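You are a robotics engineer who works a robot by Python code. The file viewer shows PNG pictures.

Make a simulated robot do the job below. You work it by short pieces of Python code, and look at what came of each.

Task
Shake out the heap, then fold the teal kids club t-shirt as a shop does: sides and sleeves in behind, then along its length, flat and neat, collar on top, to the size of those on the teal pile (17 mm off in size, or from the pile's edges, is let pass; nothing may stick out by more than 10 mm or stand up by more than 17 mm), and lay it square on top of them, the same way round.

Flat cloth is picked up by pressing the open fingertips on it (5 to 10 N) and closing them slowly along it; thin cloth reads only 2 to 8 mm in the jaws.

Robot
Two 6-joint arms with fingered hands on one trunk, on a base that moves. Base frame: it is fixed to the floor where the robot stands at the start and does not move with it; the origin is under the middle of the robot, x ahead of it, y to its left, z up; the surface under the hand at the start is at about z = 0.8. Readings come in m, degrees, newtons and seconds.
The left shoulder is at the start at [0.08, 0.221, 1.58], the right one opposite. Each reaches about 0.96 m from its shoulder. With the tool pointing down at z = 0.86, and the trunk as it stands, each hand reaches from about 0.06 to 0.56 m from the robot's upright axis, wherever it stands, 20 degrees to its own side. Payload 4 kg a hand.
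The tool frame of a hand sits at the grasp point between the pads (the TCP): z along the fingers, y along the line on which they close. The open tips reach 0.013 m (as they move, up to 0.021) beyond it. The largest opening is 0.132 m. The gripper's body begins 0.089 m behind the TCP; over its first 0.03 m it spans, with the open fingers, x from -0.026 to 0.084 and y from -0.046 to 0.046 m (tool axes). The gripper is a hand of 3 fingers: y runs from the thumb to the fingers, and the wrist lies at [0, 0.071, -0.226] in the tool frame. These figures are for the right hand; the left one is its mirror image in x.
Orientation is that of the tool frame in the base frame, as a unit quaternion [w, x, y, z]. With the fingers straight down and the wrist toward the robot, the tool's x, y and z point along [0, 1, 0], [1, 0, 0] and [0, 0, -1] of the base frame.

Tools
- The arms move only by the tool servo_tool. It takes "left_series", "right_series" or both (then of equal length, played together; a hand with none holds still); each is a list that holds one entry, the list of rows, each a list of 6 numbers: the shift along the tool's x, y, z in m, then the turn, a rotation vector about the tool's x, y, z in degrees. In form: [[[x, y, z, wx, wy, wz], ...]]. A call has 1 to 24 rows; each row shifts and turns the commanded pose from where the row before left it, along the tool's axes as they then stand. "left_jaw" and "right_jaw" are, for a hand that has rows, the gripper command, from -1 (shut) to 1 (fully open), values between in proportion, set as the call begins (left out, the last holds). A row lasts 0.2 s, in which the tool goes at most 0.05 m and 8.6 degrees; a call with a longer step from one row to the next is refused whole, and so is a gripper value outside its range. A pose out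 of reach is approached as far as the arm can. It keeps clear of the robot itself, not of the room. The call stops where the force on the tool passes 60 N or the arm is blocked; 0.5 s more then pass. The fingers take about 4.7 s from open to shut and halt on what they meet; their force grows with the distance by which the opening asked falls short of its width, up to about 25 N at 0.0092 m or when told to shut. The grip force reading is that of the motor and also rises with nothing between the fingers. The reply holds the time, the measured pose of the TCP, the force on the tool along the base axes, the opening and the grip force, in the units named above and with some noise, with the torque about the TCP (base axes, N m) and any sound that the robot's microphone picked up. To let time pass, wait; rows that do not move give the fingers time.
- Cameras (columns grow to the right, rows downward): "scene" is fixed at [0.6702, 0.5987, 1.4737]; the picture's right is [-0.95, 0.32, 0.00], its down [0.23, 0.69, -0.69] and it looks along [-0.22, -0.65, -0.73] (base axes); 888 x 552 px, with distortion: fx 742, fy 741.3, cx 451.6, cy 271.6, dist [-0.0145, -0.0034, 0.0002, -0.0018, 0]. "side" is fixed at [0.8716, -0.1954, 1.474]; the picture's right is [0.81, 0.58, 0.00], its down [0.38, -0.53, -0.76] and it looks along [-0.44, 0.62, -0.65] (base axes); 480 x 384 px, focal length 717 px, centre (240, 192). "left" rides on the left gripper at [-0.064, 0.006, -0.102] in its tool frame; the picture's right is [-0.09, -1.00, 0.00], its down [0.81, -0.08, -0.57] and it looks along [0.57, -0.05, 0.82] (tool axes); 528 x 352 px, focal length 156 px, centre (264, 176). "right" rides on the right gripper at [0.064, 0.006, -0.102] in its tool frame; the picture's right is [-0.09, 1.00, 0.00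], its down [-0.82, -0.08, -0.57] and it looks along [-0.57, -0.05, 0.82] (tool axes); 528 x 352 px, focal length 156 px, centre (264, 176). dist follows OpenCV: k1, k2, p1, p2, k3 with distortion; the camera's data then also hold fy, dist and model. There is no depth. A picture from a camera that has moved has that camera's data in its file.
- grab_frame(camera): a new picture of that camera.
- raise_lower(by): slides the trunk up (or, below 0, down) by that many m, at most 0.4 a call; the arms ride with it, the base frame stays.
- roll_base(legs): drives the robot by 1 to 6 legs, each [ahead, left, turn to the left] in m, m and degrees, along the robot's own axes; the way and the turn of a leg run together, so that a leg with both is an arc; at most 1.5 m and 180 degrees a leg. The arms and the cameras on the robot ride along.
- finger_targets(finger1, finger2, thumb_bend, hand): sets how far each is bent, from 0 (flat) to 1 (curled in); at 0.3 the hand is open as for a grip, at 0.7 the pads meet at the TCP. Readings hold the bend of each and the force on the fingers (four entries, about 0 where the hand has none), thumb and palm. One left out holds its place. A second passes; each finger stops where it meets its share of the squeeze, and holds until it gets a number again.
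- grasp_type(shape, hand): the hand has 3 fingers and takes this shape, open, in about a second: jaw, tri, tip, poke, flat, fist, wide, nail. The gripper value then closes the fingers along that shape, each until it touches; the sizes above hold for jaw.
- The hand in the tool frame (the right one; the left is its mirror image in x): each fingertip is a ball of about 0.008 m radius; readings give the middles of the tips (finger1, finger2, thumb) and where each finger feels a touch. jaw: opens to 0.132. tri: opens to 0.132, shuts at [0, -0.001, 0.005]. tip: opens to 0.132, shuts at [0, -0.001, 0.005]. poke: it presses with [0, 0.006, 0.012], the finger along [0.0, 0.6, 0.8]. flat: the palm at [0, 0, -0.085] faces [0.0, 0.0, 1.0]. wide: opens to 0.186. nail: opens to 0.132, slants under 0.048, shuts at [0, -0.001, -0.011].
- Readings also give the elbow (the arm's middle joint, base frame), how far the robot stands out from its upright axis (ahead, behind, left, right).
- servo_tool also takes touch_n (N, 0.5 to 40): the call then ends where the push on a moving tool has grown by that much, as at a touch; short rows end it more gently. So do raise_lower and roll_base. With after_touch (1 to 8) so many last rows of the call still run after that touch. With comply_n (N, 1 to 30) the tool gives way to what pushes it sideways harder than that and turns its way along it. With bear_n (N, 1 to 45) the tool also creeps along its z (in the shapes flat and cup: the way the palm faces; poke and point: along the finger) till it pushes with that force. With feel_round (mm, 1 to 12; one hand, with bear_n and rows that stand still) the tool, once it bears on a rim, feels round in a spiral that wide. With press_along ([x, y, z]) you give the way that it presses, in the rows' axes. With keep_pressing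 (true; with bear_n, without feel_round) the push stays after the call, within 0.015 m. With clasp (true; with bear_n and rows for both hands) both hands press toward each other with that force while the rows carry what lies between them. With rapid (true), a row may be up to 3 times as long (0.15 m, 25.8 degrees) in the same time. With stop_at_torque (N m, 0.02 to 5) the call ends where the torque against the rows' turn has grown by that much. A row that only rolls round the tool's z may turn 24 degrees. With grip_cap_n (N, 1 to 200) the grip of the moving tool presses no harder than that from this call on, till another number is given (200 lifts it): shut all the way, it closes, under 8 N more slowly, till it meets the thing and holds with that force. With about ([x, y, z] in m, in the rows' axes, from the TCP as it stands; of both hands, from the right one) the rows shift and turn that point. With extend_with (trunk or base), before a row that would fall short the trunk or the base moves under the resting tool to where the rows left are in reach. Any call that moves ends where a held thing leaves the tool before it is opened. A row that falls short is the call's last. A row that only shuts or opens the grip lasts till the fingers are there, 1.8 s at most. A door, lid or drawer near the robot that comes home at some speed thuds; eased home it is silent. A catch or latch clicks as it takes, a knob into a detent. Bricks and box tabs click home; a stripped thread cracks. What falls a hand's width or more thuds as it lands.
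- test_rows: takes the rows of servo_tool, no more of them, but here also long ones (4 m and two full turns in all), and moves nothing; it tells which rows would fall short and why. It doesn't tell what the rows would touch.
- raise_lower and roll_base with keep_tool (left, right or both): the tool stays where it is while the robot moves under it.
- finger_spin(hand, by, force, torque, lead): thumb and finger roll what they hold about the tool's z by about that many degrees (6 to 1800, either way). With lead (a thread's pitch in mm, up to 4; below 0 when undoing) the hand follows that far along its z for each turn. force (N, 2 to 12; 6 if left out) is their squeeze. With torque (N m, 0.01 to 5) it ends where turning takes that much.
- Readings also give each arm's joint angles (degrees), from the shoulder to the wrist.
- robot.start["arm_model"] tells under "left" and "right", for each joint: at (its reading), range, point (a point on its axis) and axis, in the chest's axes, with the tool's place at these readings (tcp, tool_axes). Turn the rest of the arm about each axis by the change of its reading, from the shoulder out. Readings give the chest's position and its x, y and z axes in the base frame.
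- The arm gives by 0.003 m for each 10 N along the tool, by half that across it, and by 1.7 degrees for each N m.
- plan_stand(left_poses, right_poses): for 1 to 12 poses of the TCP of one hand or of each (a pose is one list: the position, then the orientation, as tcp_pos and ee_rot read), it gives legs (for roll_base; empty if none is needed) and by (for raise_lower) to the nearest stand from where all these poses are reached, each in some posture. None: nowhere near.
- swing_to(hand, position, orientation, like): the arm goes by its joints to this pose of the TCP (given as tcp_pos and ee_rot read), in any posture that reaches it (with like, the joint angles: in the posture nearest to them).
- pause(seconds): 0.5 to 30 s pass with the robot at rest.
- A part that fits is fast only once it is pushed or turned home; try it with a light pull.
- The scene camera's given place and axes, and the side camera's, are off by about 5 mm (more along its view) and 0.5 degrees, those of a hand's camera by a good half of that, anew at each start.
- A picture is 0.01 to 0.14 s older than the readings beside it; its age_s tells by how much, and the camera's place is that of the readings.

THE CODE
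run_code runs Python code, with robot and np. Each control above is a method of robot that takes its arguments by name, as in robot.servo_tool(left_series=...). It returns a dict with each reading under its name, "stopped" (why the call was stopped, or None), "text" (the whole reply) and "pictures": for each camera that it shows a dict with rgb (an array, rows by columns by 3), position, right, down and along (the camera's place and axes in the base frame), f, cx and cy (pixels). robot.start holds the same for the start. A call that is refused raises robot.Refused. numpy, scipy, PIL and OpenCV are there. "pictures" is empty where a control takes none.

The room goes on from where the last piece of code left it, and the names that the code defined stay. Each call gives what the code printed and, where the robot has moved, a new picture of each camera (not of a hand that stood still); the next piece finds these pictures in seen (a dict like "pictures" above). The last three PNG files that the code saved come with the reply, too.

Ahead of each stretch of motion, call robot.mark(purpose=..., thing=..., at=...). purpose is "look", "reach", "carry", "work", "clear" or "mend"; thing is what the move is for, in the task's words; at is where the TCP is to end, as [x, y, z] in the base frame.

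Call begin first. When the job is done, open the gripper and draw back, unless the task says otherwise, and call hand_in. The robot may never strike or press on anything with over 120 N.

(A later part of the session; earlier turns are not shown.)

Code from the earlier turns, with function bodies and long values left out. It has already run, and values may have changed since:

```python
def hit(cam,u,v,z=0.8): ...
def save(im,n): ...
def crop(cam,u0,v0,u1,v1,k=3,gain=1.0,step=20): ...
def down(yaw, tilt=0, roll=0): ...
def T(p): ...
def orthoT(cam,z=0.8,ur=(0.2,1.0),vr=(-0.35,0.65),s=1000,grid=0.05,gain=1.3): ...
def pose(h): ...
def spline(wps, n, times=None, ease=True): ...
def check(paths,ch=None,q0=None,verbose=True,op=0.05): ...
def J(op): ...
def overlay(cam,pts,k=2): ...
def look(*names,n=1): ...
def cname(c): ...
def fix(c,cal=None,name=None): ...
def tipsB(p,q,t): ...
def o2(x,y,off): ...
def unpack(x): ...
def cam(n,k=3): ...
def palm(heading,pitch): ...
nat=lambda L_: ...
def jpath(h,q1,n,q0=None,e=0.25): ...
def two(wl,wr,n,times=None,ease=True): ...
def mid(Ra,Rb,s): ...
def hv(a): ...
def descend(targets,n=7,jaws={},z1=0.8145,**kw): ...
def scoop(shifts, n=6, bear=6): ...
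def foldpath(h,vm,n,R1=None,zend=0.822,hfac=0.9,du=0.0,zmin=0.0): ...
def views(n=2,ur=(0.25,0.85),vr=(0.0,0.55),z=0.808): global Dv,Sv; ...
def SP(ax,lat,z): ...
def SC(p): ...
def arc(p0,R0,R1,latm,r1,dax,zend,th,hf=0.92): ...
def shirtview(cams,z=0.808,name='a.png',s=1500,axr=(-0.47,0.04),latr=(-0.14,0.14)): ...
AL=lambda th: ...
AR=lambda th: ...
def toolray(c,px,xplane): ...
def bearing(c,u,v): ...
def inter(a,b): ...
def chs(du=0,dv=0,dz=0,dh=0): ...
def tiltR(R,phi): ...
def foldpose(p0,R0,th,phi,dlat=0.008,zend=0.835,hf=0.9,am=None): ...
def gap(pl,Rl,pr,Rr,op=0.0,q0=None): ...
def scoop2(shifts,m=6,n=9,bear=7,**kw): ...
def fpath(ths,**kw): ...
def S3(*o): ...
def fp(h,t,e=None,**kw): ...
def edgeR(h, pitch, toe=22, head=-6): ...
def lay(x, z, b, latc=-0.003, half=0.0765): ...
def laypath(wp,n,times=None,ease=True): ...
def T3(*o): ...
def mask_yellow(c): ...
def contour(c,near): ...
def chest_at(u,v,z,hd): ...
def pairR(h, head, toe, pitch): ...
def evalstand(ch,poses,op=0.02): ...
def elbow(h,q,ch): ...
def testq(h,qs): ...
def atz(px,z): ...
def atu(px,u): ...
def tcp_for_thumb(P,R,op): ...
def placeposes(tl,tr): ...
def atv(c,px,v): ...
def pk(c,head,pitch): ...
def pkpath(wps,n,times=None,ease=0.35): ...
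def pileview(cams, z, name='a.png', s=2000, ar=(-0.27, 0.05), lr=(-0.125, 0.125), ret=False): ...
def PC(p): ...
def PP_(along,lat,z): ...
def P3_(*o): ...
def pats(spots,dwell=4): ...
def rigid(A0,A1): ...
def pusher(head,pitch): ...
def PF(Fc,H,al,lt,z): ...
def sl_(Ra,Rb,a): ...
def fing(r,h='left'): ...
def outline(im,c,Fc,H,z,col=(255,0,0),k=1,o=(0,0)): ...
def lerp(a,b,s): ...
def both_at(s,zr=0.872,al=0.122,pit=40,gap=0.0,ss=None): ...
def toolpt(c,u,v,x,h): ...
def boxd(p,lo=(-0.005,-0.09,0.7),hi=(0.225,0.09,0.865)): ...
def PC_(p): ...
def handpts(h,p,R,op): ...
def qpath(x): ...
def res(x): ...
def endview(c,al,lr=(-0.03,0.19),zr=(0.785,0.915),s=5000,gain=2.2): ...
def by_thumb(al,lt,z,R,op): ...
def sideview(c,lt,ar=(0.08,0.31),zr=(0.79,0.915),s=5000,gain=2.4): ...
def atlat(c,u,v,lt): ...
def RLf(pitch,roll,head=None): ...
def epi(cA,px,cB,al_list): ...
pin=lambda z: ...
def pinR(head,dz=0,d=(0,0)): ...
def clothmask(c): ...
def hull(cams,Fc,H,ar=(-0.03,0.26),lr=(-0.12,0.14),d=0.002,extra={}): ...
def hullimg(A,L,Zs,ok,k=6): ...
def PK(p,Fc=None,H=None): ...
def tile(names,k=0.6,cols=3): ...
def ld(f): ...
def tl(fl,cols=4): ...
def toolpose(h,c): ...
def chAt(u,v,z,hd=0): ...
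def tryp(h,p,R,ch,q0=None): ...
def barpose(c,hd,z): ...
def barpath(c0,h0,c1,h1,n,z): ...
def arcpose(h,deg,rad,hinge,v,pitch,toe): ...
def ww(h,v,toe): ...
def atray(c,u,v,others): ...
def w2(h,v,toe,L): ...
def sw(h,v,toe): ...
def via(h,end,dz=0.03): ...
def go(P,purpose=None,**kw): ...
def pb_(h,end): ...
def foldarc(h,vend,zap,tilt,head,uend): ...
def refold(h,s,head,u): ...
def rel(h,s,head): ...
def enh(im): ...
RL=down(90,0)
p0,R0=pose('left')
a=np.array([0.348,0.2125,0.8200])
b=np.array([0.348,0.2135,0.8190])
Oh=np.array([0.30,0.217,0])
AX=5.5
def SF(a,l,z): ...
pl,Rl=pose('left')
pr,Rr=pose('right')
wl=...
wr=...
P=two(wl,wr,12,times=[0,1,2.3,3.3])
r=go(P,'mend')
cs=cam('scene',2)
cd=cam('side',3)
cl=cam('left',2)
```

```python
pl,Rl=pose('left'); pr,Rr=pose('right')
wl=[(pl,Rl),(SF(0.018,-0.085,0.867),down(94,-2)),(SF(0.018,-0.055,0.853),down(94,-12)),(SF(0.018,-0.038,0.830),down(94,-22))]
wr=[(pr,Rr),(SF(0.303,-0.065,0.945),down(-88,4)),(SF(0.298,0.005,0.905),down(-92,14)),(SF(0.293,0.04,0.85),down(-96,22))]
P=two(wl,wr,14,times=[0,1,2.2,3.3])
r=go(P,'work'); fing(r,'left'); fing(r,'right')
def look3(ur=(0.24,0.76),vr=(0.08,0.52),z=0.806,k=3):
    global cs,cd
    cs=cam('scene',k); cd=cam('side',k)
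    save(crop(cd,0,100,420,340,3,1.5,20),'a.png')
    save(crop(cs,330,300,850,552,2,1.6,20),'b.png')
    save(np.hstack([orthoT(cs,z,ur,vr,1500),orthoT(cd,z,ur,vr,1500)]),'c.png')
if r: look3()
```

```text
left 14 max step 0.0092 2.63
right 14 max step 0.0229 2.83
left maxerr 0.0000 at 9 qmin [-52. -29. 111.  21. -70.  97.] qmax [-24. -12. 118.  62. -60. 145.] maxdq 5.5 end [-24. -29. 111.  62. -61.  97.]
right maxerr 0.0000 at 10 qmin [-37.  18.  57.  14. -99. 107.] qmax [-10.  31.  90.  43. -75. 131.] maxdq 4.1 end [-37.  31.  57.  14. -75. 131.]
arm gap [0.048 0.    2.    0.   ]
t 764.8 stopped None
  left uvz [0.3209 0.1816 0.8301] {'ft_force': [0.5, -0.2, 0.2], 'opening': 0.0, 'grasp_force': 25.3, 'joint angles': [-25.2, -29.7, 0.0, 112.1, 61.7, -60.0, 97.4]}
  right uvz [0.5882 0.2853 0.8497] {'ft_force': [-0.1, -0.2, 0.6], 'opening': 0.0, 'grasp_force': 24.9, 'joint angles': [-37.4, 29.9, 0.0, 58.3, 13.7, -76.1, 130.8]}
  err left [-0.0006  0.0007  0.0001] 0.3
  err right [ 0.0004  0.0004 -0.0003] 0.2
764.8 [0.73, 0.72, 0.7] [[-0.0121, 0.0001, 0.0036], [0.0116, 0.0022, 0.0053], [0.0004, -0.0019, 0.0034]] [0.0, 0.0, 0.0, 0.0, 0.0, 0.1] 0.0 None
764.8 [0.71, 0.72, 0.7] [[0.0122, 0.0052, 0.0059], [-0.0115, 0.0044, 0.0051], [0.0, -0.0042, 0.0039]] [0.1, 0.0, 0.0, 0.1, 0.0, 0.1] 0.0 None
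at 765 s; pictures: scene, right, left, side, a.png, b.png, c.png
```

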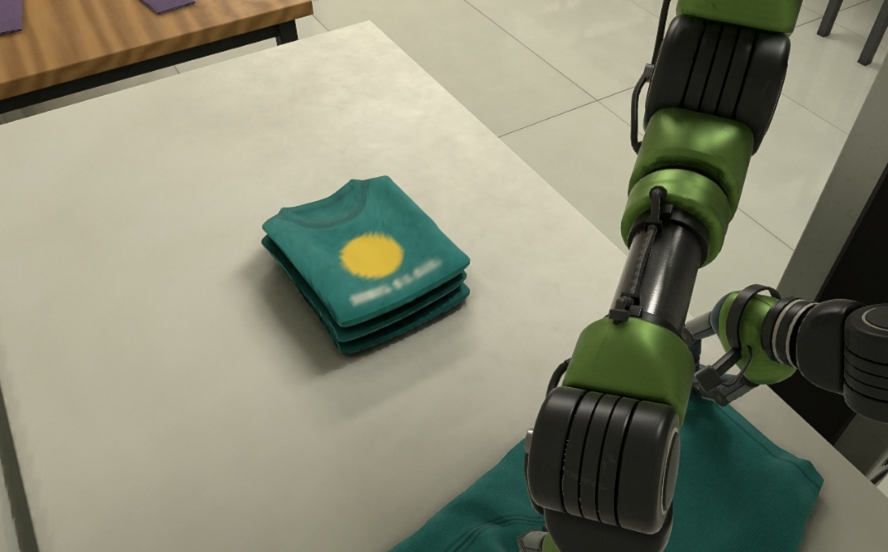

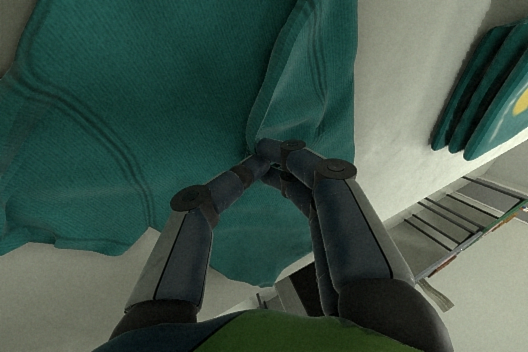

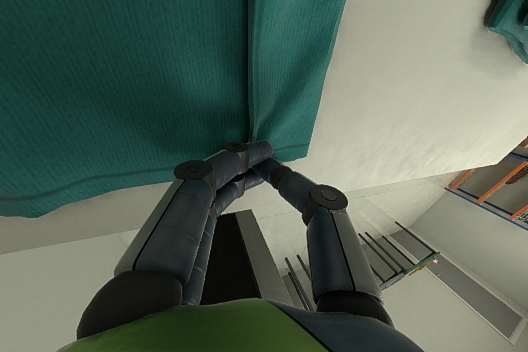

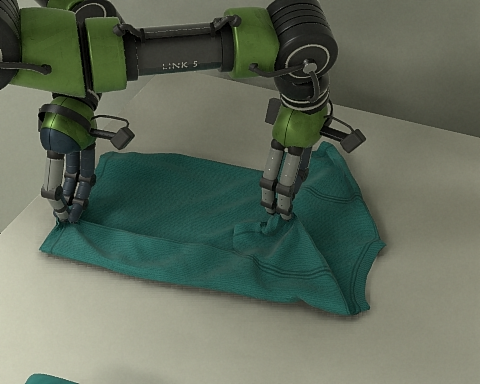

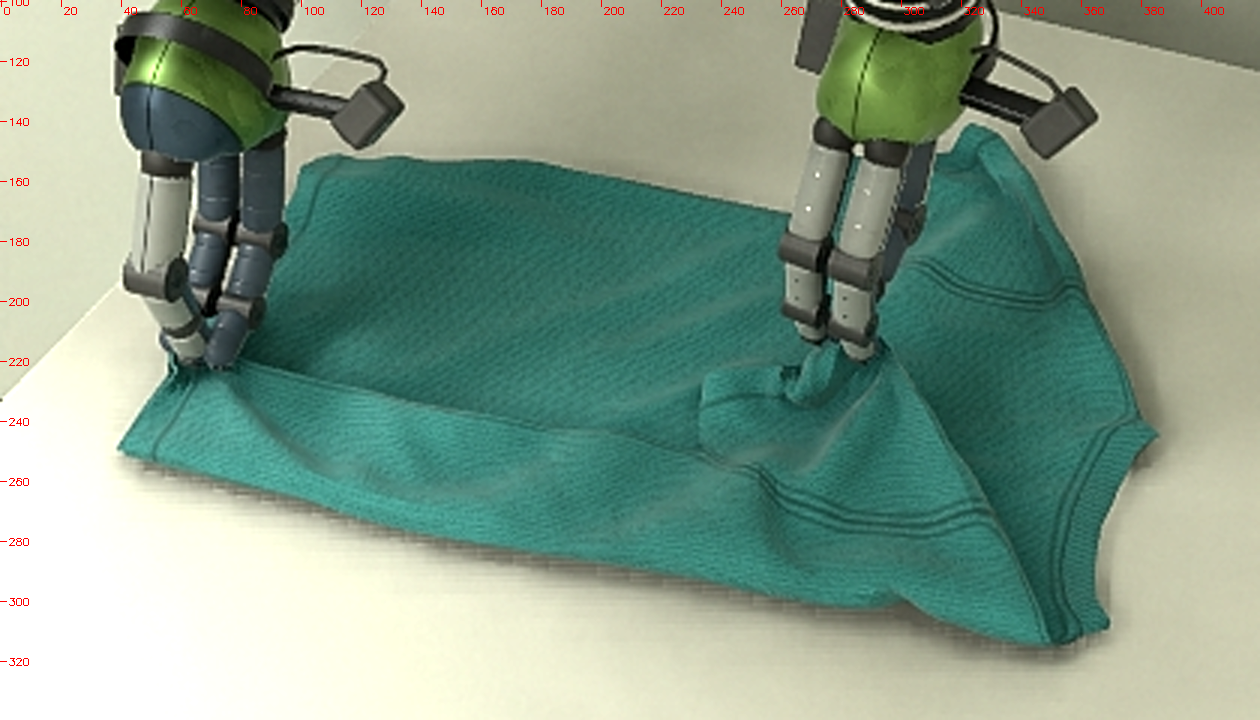

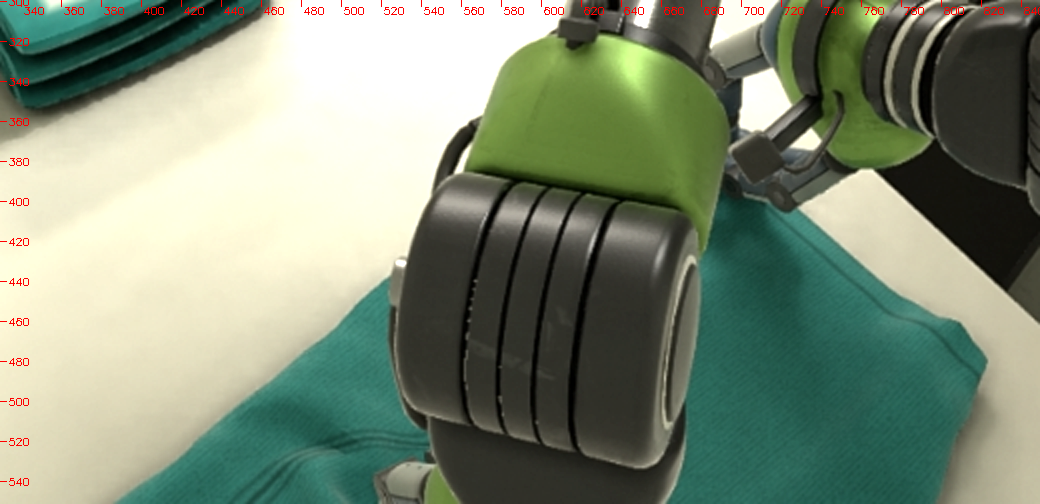

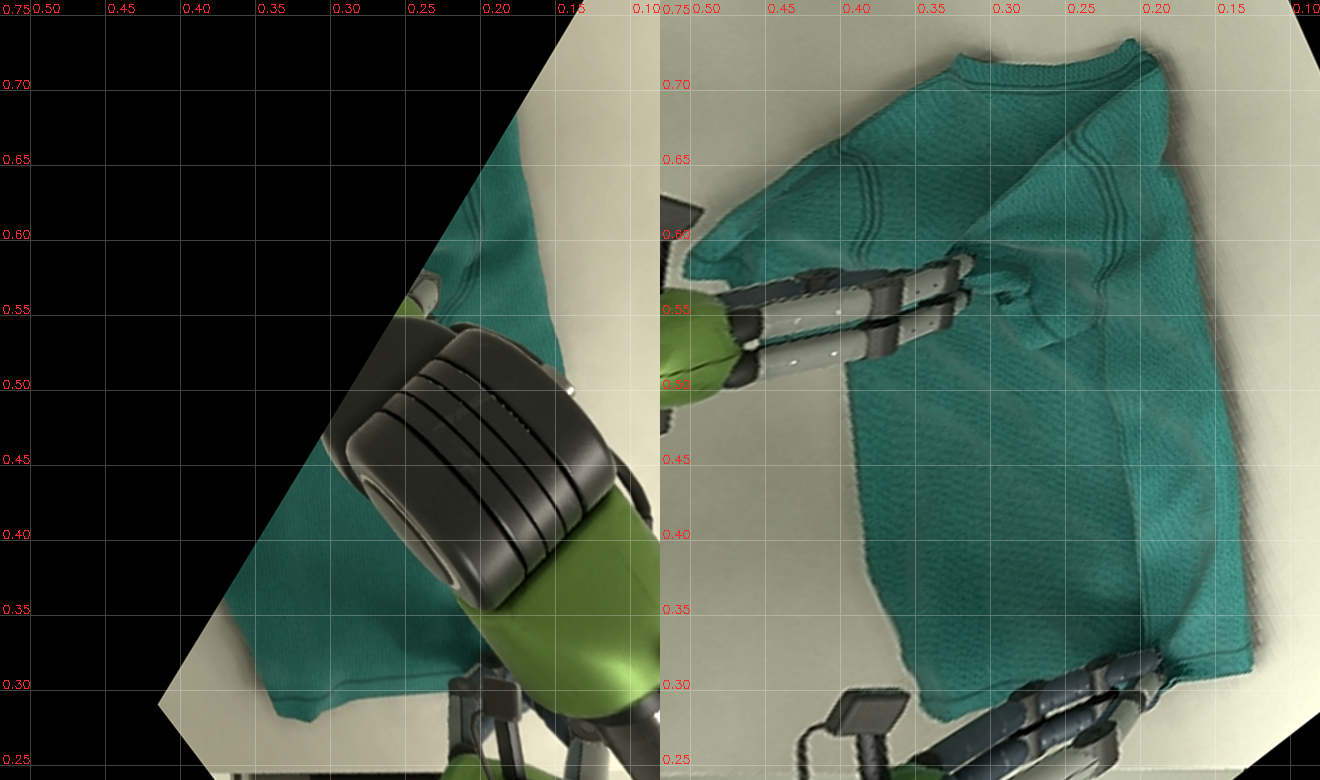

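```python
pl,Rl=pose('left'); pr,Rr=pose('right')
wl=[(pl,Rl),(SF(0.018,-0.029,0.822),down(94,-28))]
wr=[(pr,Rr),(SF(0.33,0.025,0.85),down(-94,20))]
P=two(wl,wr,6)
r=go(P,'work'); fing(r,'left'); fing(r,'right')
if r: look3()
```

```text
left 6 max step 0.0025 1.33
right 6 max step 0.0085 0.59
left maxerr 0.0000 at 2 qmin [-24. -30. 107.  63. -66.  86.] qmax [-16. -29. 111.  71. -61.  96.] maxdq 2.4 end [-16. -30. 107.  71. -66.  86.]
right maxerr 0.0000 at 3 qmin [-37.  31.  49.  14. -75. 124.] qmax [-34.  35.  56.  17. -73. 130.] maxdq 2.6 end [-34.  35.  49.  17. -73. 124.]
arm gap [0.11 0.   2.   1.  ]
t 767.1 stopped None
  left uvz [0.3211 0.1898 0.8219] {'ft_force': [0.6, -0.2, 0.4], 'opening': 0.0, 'grasp_force': 25.3, 'joint angles': [-17.0, -30.1, 0.0, 107.9, 71.1, -65.5, 86.6]}
  right uvz [0.6251 0.2729 0.8499] {'ft_force': [-0.7, 0.0, 0.9], 'opening': 0.0, 'grasp_force': 24.9, 'joint angles': [-33.8, 33.8, 0.0, 51.9, 16.3, -73.9, 124.4]}
  err left [ 0.0004 -0.     -0.0001] 0.5
  err right [-0.001  -0.0006 -0.0001] 0.3
767.1 [0.73, 0.72, 0.7] [[-0.0121, 0.0001, 0.0036], [0.0116, 0.0022, 0.0053], [0.0004, -0.0019, 0.0034]] [0.1, 0.0, 0.1, 0.1, 0.1, 0.0] 0.0 None
767.1 [0.71, 0.72, 0.7] [[0.0122, 0.0052, 0.0059], [-0.0115, 0.0044, 0.0051], [0.0, -0.0042, 0.0039]] [0.1, 0.0, 0.0, 0.1, 0.1, 0.1] 0.0 None
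at 767 s; pictures: scene, right, left, side, a.png, b.png, c.png
```

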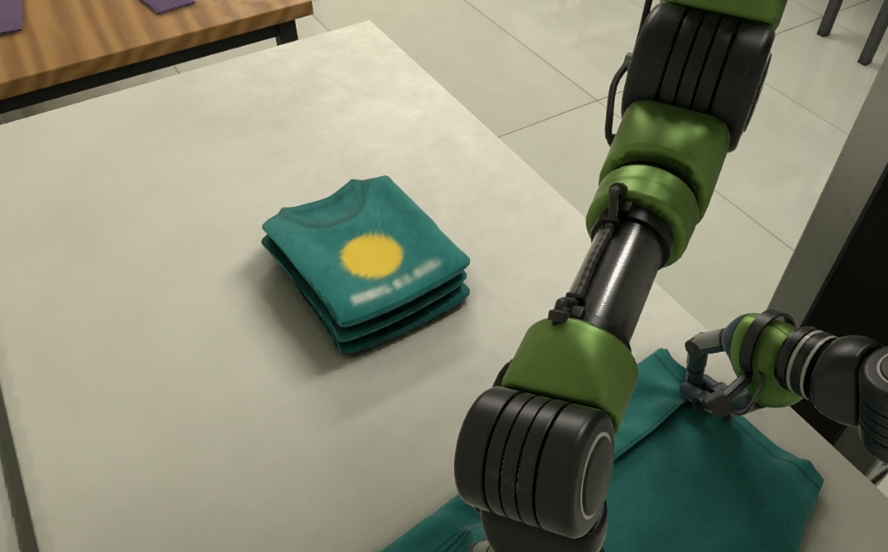

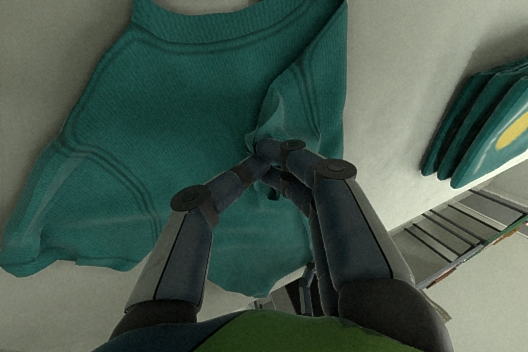

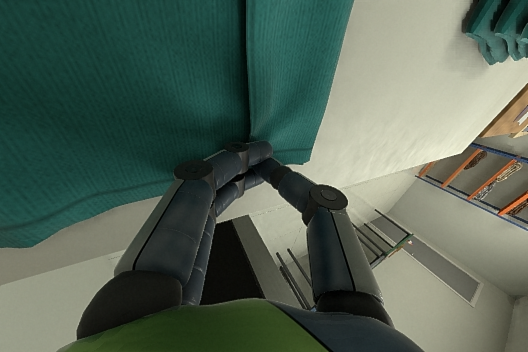

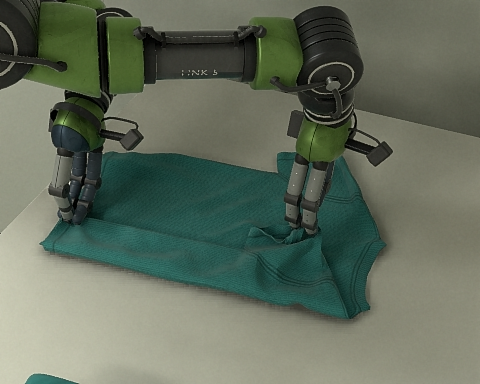

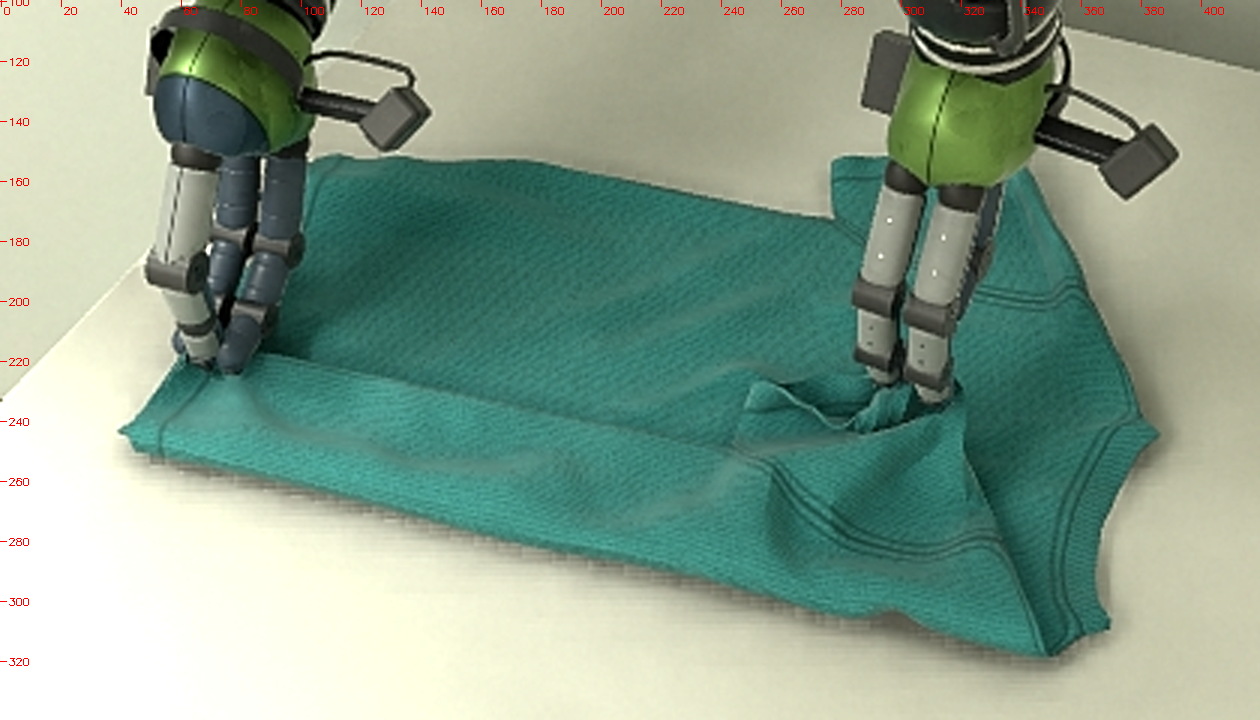

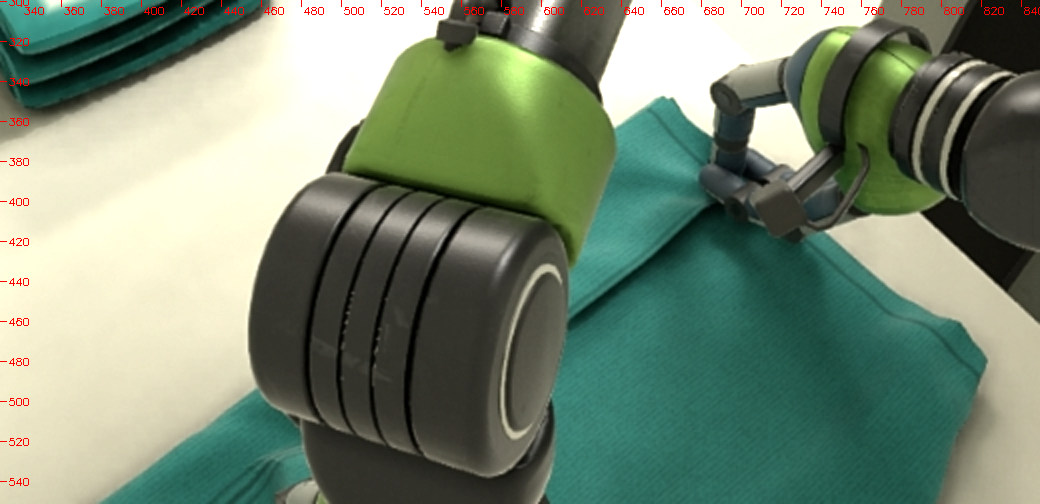

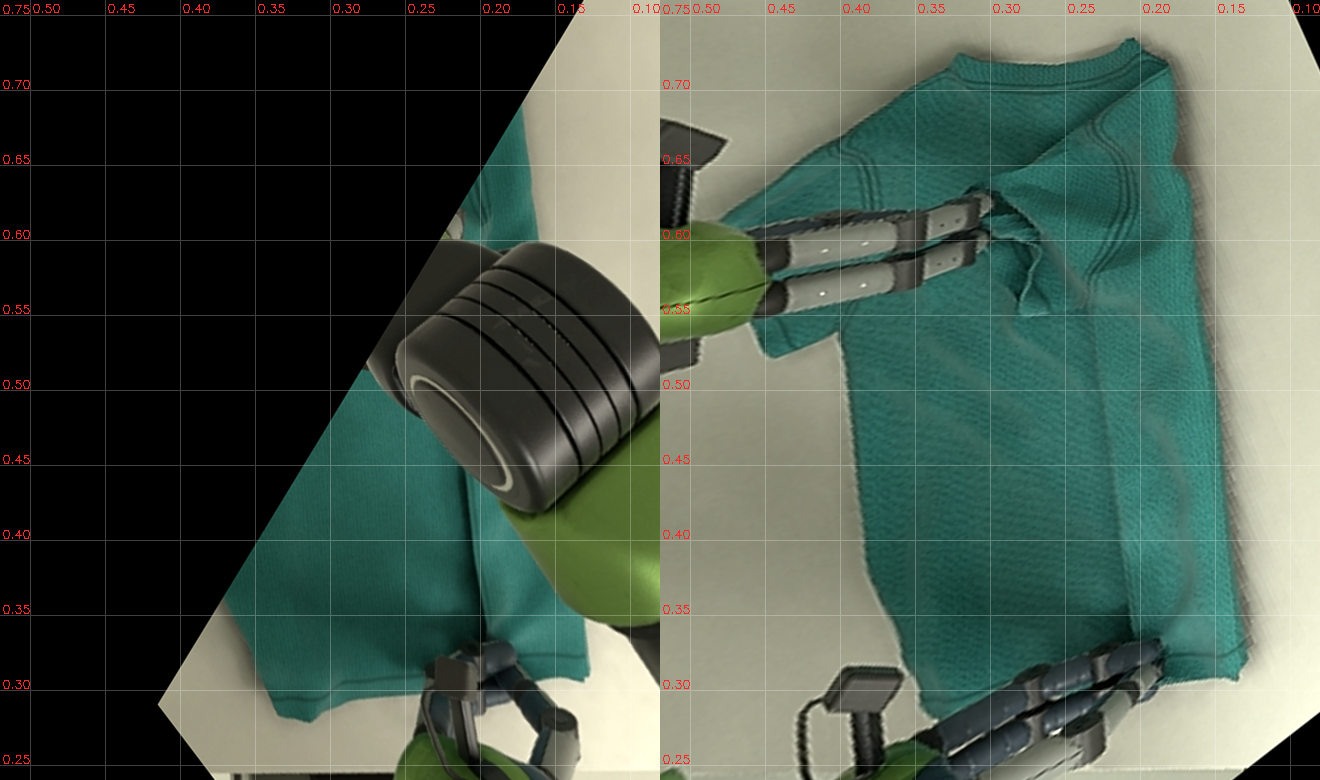

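```python
pr,Rr=pose('right')
P={'right':spline([(pr,Rr),(SF(0.316,0.046,0.826),down(-130,22))],7)}
r=go(P,'work'); fing(r,'right')
if r: look3()
```

```text
right 7 max step 0.0066 6.86
right maxerr 0.0000 at 1 qmin [-36.  35.  37.   5. -72. 128.] qmax [-34.  40.  48.  16. -59. 163.] maxdq 7.5 end [-36.  40.  37.   5. -59. 163.]
arm gap [0.152 3.    2.    1.   ]
t 769.2 stopped None
  left uvz [0.321  0.1899 0.8219] {'ft_force': [0.7, -0.1, 0.4], 'opening': 0.0, 'grasp_force': 24.5, 'joint angles': [-17.0, -30.1, 0.0, 107.9, 71.1, -65.5, 86.6]}
  right uvz [0.6101 0.2936 0.8259] {'ft_force': [-0.4, -0.1, 1.1], 'opening': 0.0, 'grasp_force': 25.0, 'joint angles': [-36.0, 38.1, 0.0, 40.1, 5.1, -60.8, 163.3]}
  err right [-0.      0.0005 -0.0001] 0.2
769.2 [0.71, 0.71, 0.7] [[0.0122, 0.0052, 0.0059], [-0.0115, 0.0044, 0.0051], [0.0, -0.0042, 0.0039]] [0.1, 0.0, 0.0, 0.1, 0.1, 0.0] 0.0 None
at 769 s; pictures: scene, right, side, a.png, b.png, c.png
```

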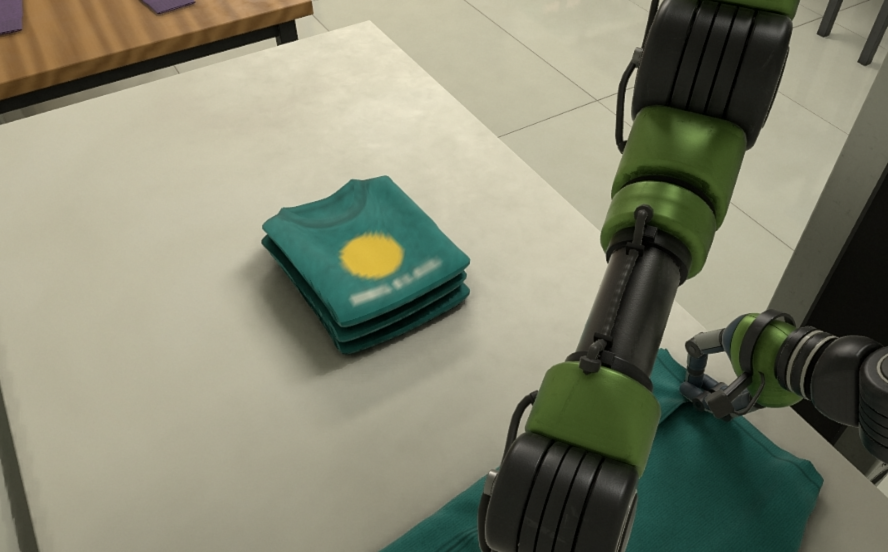

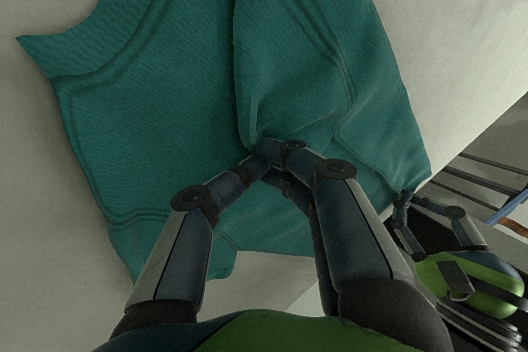

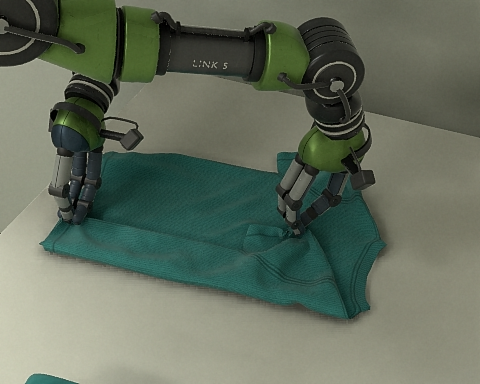

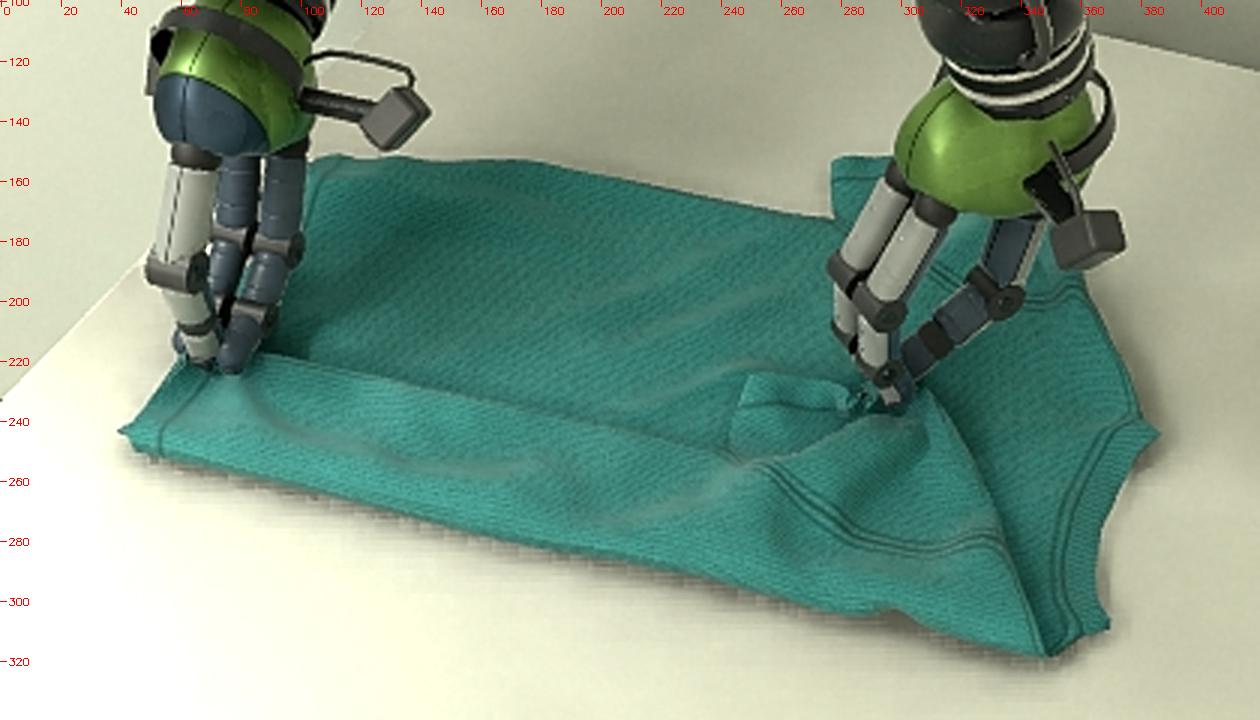

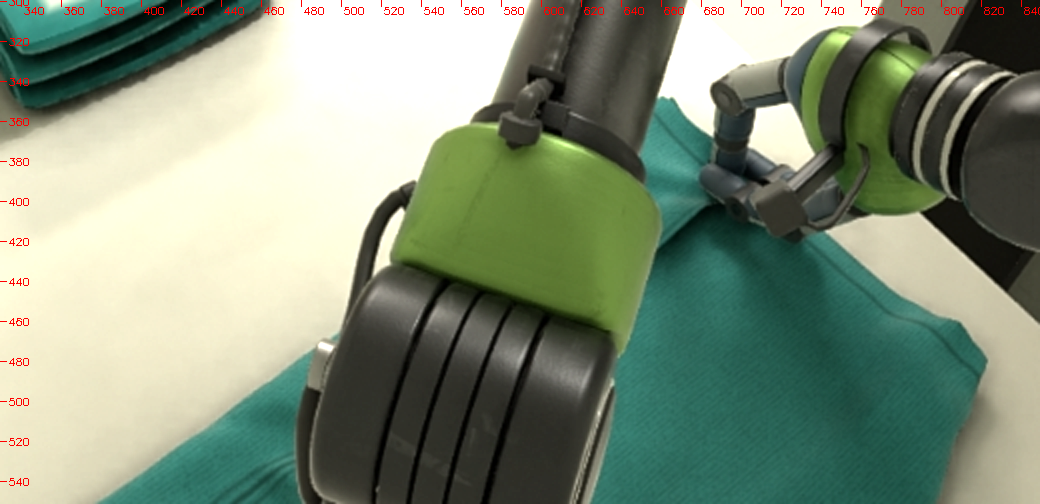

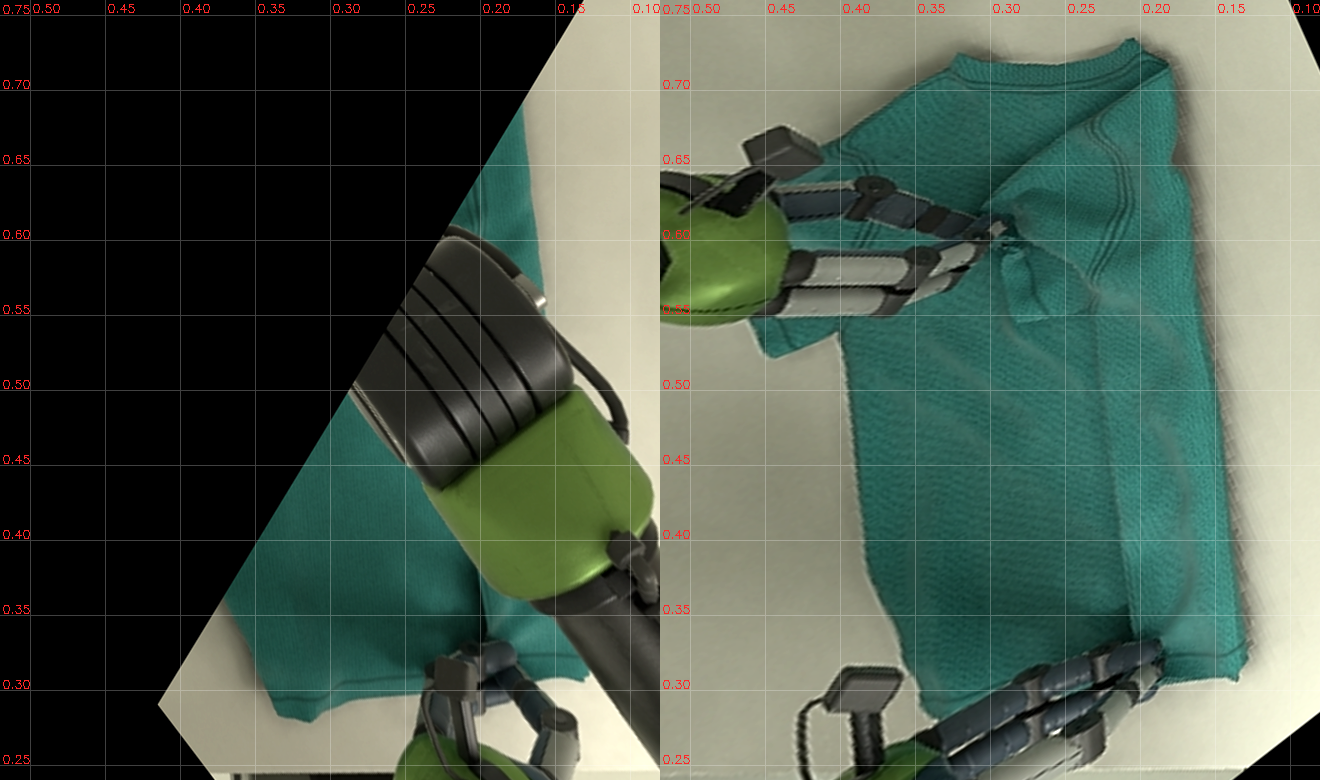

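```python
pl,Rl=pose('left'); pr,Rr=pose('right')
wl=[(pl,Rl),(pl+[0,0.005,0.003],Rl),(pl+[0,0.016,0.012],Rl),(np.array([0.33,0.25,0.875]),down(92,-24)),(np.array([0.40,0.38,0.92]),down(75,-10)),(np.array([0.50,0.45,0.92]),down(60,0))]
wr=[(pr,Rr),(pr+[0.003,0.005,0.002],Rr),(pr+[0.006,0.012,0.012],Rr),(np.array([0.60,0.29,0.885]),down(-122,20)),(np.array([0.50,0.21,0.93]),down(-105,10)),(np.array([0.38,0.17,0.93]),down(-92,5))]
P=two(wl,wr,22,times=[0,3,6,11,17,22],ease=False)
r=go(P,'clear',left_jaw=J(0.035),right_jaw=J(0.035)); fing(r,'left'); fing(r,'right')
if r: look3()
```

```text
left 22 max step 0.0299 3.66
right 22 max step 0.0275 3.28
left maxerr 0.0589 at 21 qmin [ -16.  -31.  108.   34. -115.   65.] qmax [ 13.  -4. 122.  71. -66.  90.] maxdq 7.3 end [  13.   -4.  110.   34. -115.   65.]
right maxerr 0.0000 at 6 qmin [-36. -13.  33.   5. -91. 130.] qmax [-31.  42. 125.  28. -58. 164.] maxdq 8.4 end [-33. -13. 125.  28. -91. 130.]
arm gap [ 0.081 15.     4.     3.   ]
left hand would fall short: row 16, 17, 18, 19, 20, 21, 22 (row 16: joint 5 at its end (1 is at the shoulder); short by 0.021 m and 3.0 degrees; no clear posture reaches the last pose from here; it does with the base 0.1 m ahead and 0.0 to the left and the trunk moved by 0.15; it does with the tool turned by [29.0, -9.0, 0.0] degrees about the base axes; with extend_with the robot looks for a place from which the rows are in reach)
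left fingertips at the last pose, as now bent (base frame): [[0.405, 0.542, 0.917], [0.383, 0.551, 0.916], [0.393, 0.543, 0.918]]
right fingertips at the last pose, as now bent (base frame): [[0.348, 0.243, 0.926], [0.324, 0.24, 0.926], [0.335, 0.249, 0.926]]
Traceback (most recent call last):
  File "code334", line 5, in <module>
    r=go(P,'clear',left_jaw=J(0.035),right_jaw=J(0.035)); fing(r,'left'); fing(r,'right')
                                                          ~~~~^^^^^^^^^^
  File "code191", line 1, in fing
    def fing(r,h='left'): print(r['time'],r[h+'_bend'],r[h+'_fingertips'],r[h+'_finger forces'],r[h+'_opening'],r.get('stopped'))
                                ~^^^^^^^^
TypeError: 'NoneType' object is not subscriptable
at 769 s; pictures: scene, side
```

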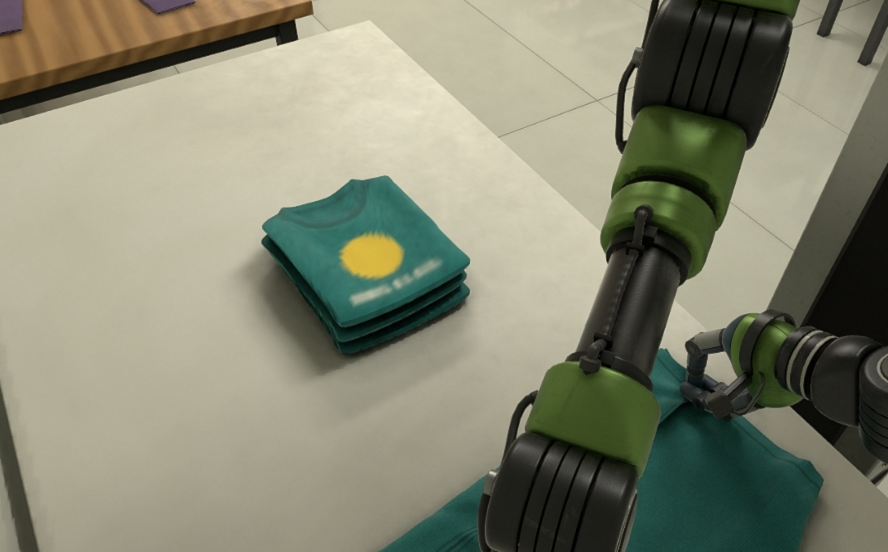

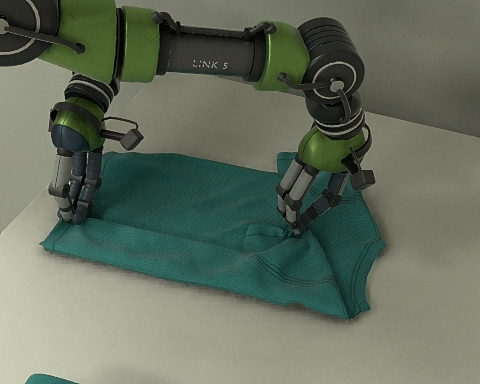

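```python
for yaw,tilt in [(90,0),(75,0),(60,0),(105,0)]:
    print(yaw,tilt); check({'left':[(np.array([0.59,0.48,0.815]),down(yaw,tilt))]})
wl=[(pl,Rl),(pl+[0,0.005,0.003],Rl),(pl+[0,0.016,0.012],Rl),(np.array([0.335,0.25,0.865]),down(96,-22)),(np.array([0.42,0.37,0.885]),down(98,-8)),(np.array([0.52,0.45,0.885]),down(96,0))]
P=two(wl,wr,22,times=[0,3,6,11,17,22],ease=False)
r=go(P,'clear',left_jaw=J(0.035),right_jaw=J(0.035))
if r: fing(r,'left'); fing(r,'right'); look3()
```

```text
90 0
left maxerr 0.0000 at 0 qmin [  18.   14.   74.   38. -100.   75.] qmax [  18.   14.   74.   38. -100.   75.] maxdq 44.2 end [  18.   14.   74.   38. -100.   75.]
arm gap [0.067 0.    3.    3.   ]
75 0
left maxerr 0.0000 at 0 qmin [  17.   17.   70.   35. -108.   63.] qmax [  17.   17.   70.   35. -108.   63.] maxdq 47.1 end [  17.   17.   70.   35. -108.   63.]
arm gap [0.067 0.    3.    3.   ]
60 0
left maxerr 0.0000 at 0 qmin [  16.   20.   66.   30. -114.   50.] qmax [  16.   20.   66.   30. -114.   50.] maxdq 49.8 end [  16.   20.   66.   30. -114.   50.]
arm gap [0.061 0.    4.    3.   ]
105 0
left maxerr 0.0000 at 0 qmin [ 19.  11.  78.  40. -92.  87.] qmax [ 19.  11.  78.  40. -92.  87.] maxdq 41.2 end [ 19.  11.  78.  40. -92.  87.]
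arm gap [0.065 0.    6.    3.   ]
left 22 max step 0.0284 2.36
right 22 max step 0.0275 3.28
left maxerr 0.0000 at 21 qmin [ -16.  -32.  102.   41. -107.   86.] qmax [ 17.   1. 121.  71. -66.  95.] maxdq 4.3 end [  17.    1.  102.   41. -107.   91.]
right maxerr 0.0000 at 6 qmin [-36. -13.  33.   5. -91. 130.] qmax [-31.  42. 125.  28. -58. 164.] maxdq 8.4 end [-33. -13. 125.  28. -91. 130.]
arm gap [ 0.088 14.     4.     3.   ]
t 774.1 stopped None
  left uvz [0.5201 0.4494 0.8852] {'ft_force': [0.3, -0.5, 0.4], 'opening': 0.0355, 'grasp_force': 0.1, 'joint angles': [17.5, 0.6, 0.0, 103.2, 41.6, -107.6, 90.8]}
  right uvz [0.3792 0.1698 0.9307] {'ft_force': [0.4, -0.1, 0.8], 'opening': 0.0368, 'grasp_force': 0.2, 'joint angles': [-33.4, -13.5, 0.0, 125.8, 28.1, -90.4, 130.7]}
  err left [ 0.0001 -0.0006  0.0002] 0.2
  err right [-0.0008 -0.0002  0.0007] 0.2
774.1 [0.6, 0.59, 0.59] [[-0.0119, 0.0253, 0.0048], [0.0119, 0.0257, 0.0051], [-0.0002, -0.0271, 0.0041]] [0.0, 0.0, 0.0, 0.1, 0.1, 0.0] 0.0355 None
774.1 [0.59, 0.6, 0.59] [[0.012, 0.0256, 0.0048], [-0.0125, 0.025, 0.0052], [0.0003, -0.0265, 0.0046]] [0.0, 0.1, 0.0, 0.0, 0.1, 0.1] 0.0368 None
at 774 s; pictures: scene, right, left, side, a.png, b.png, c.png
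```

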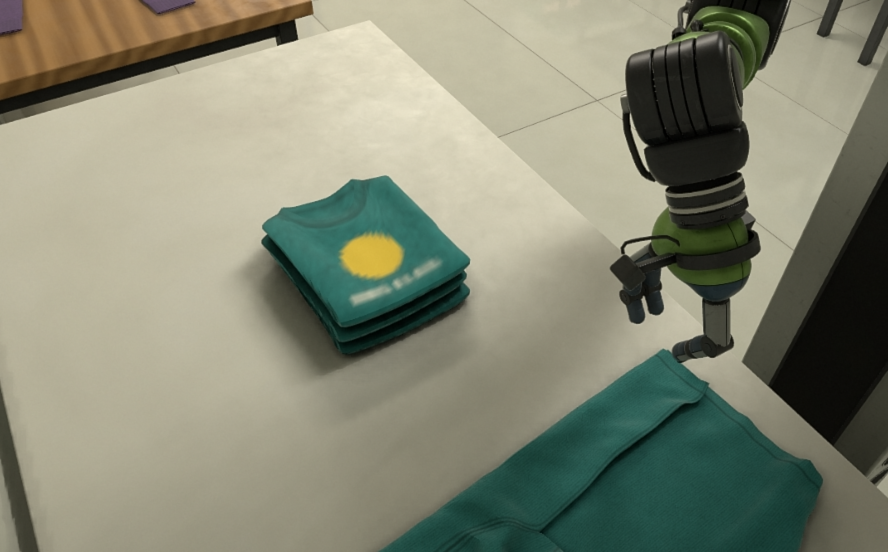

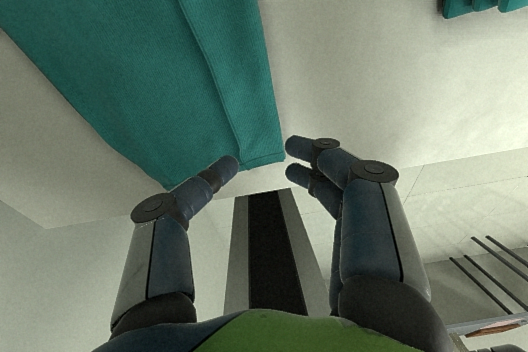

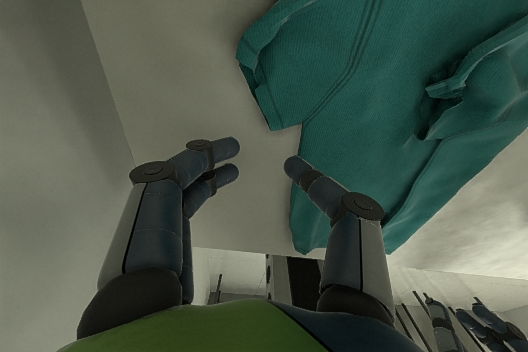

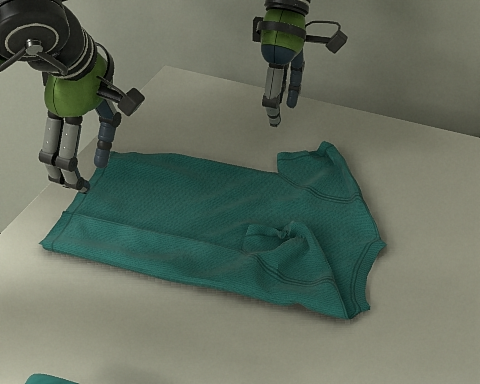

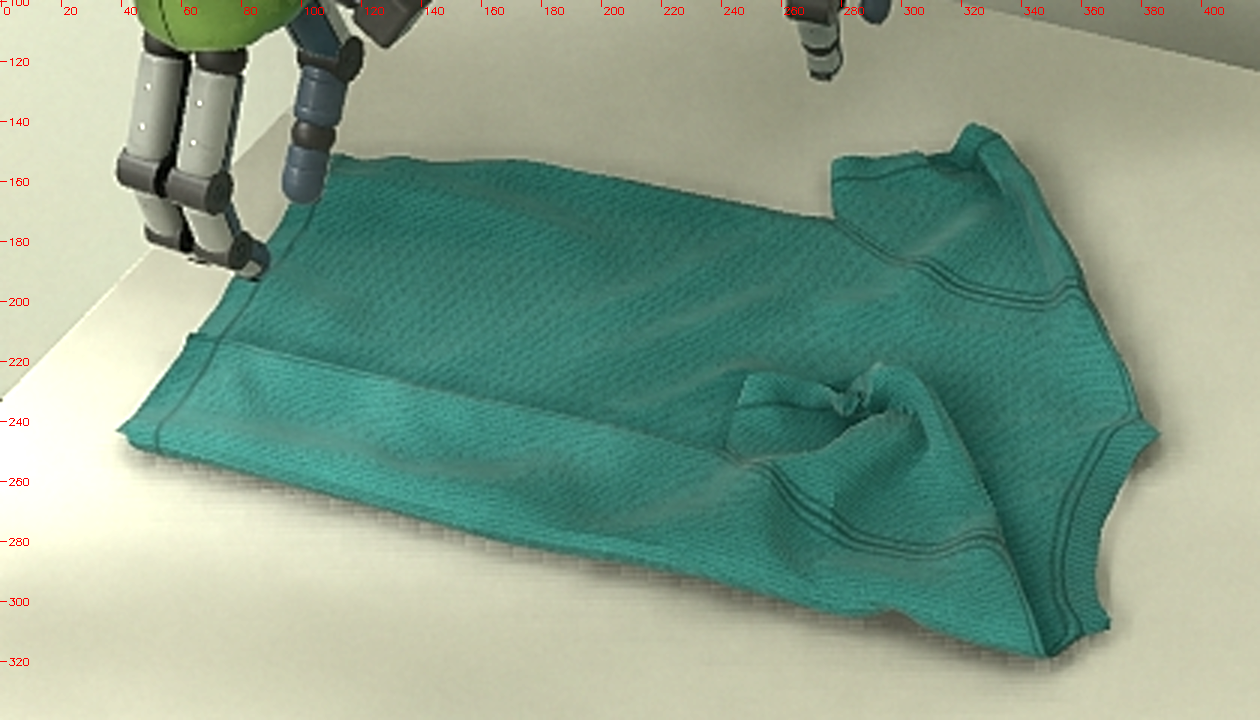

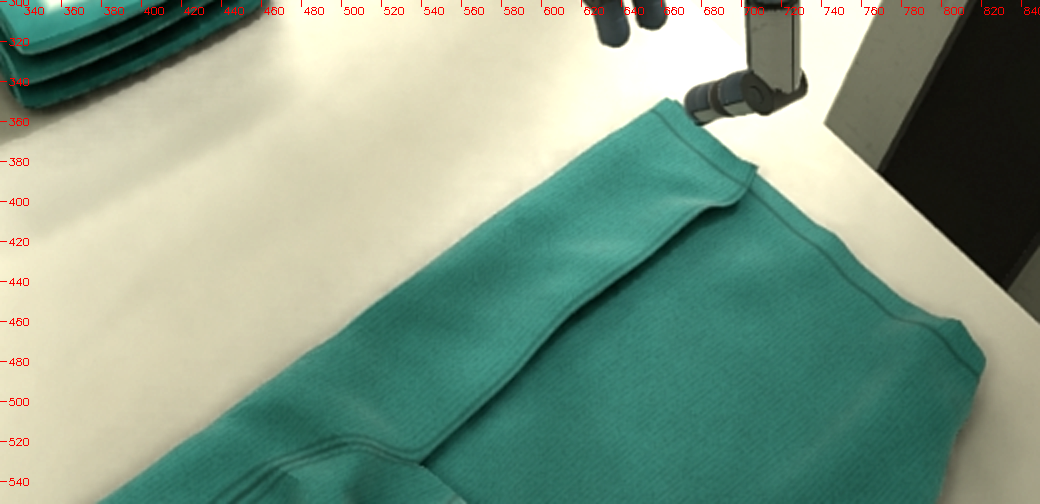

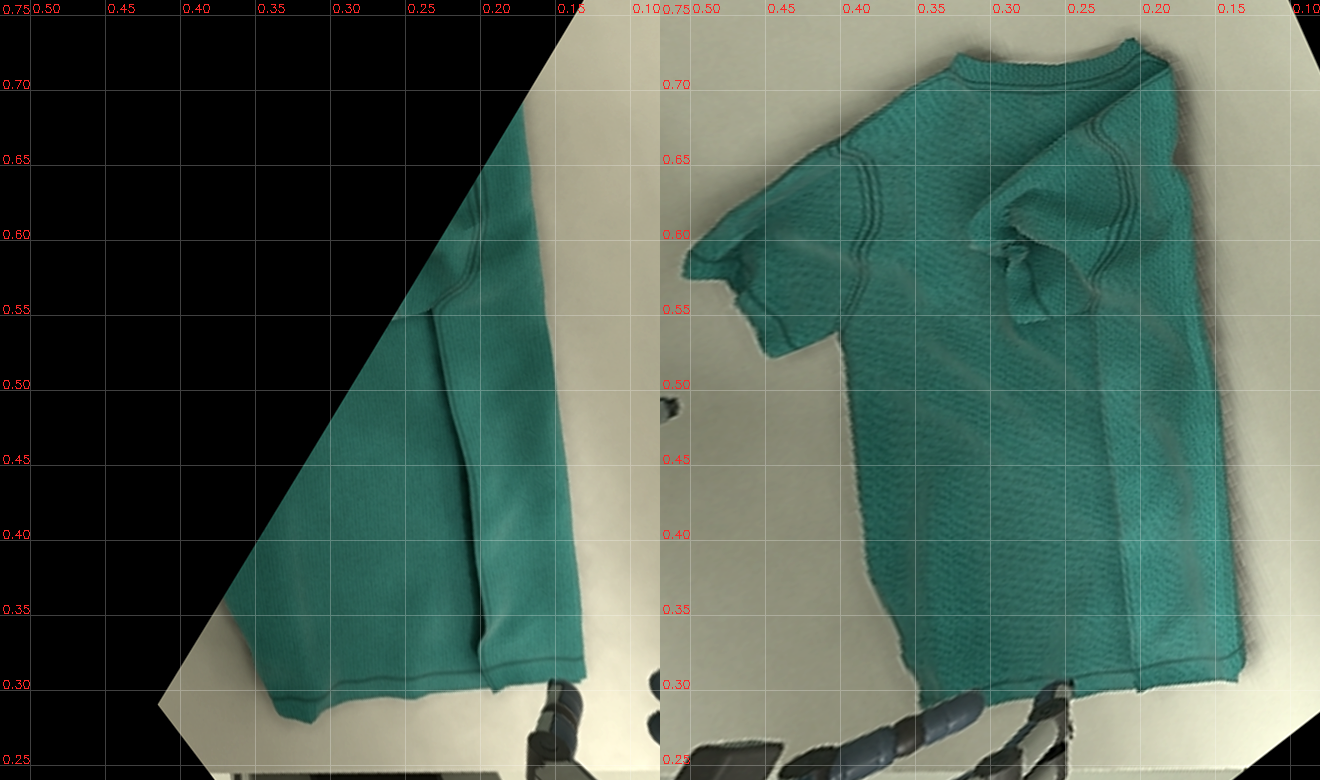

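```python
cl=cam('left',5); cd=cam('side',6); cs=cam('scene',4); cr=cam('right',4)
save(enh(crop(cl,210,0,528,180,4,1.9,20)),'a.png')
save(enh(crop(cd,225,130,375,300,6,1.6,10)),'b.png')
save(np.hstack([enh(crop(cs,740,420,850,552,5,1.9,10)),enh(crop(cl,260,160,360,270,6,2.0,10))]),'c.png')
```

```text
at 774 s; pictures: a.png, b.png, c.png
```

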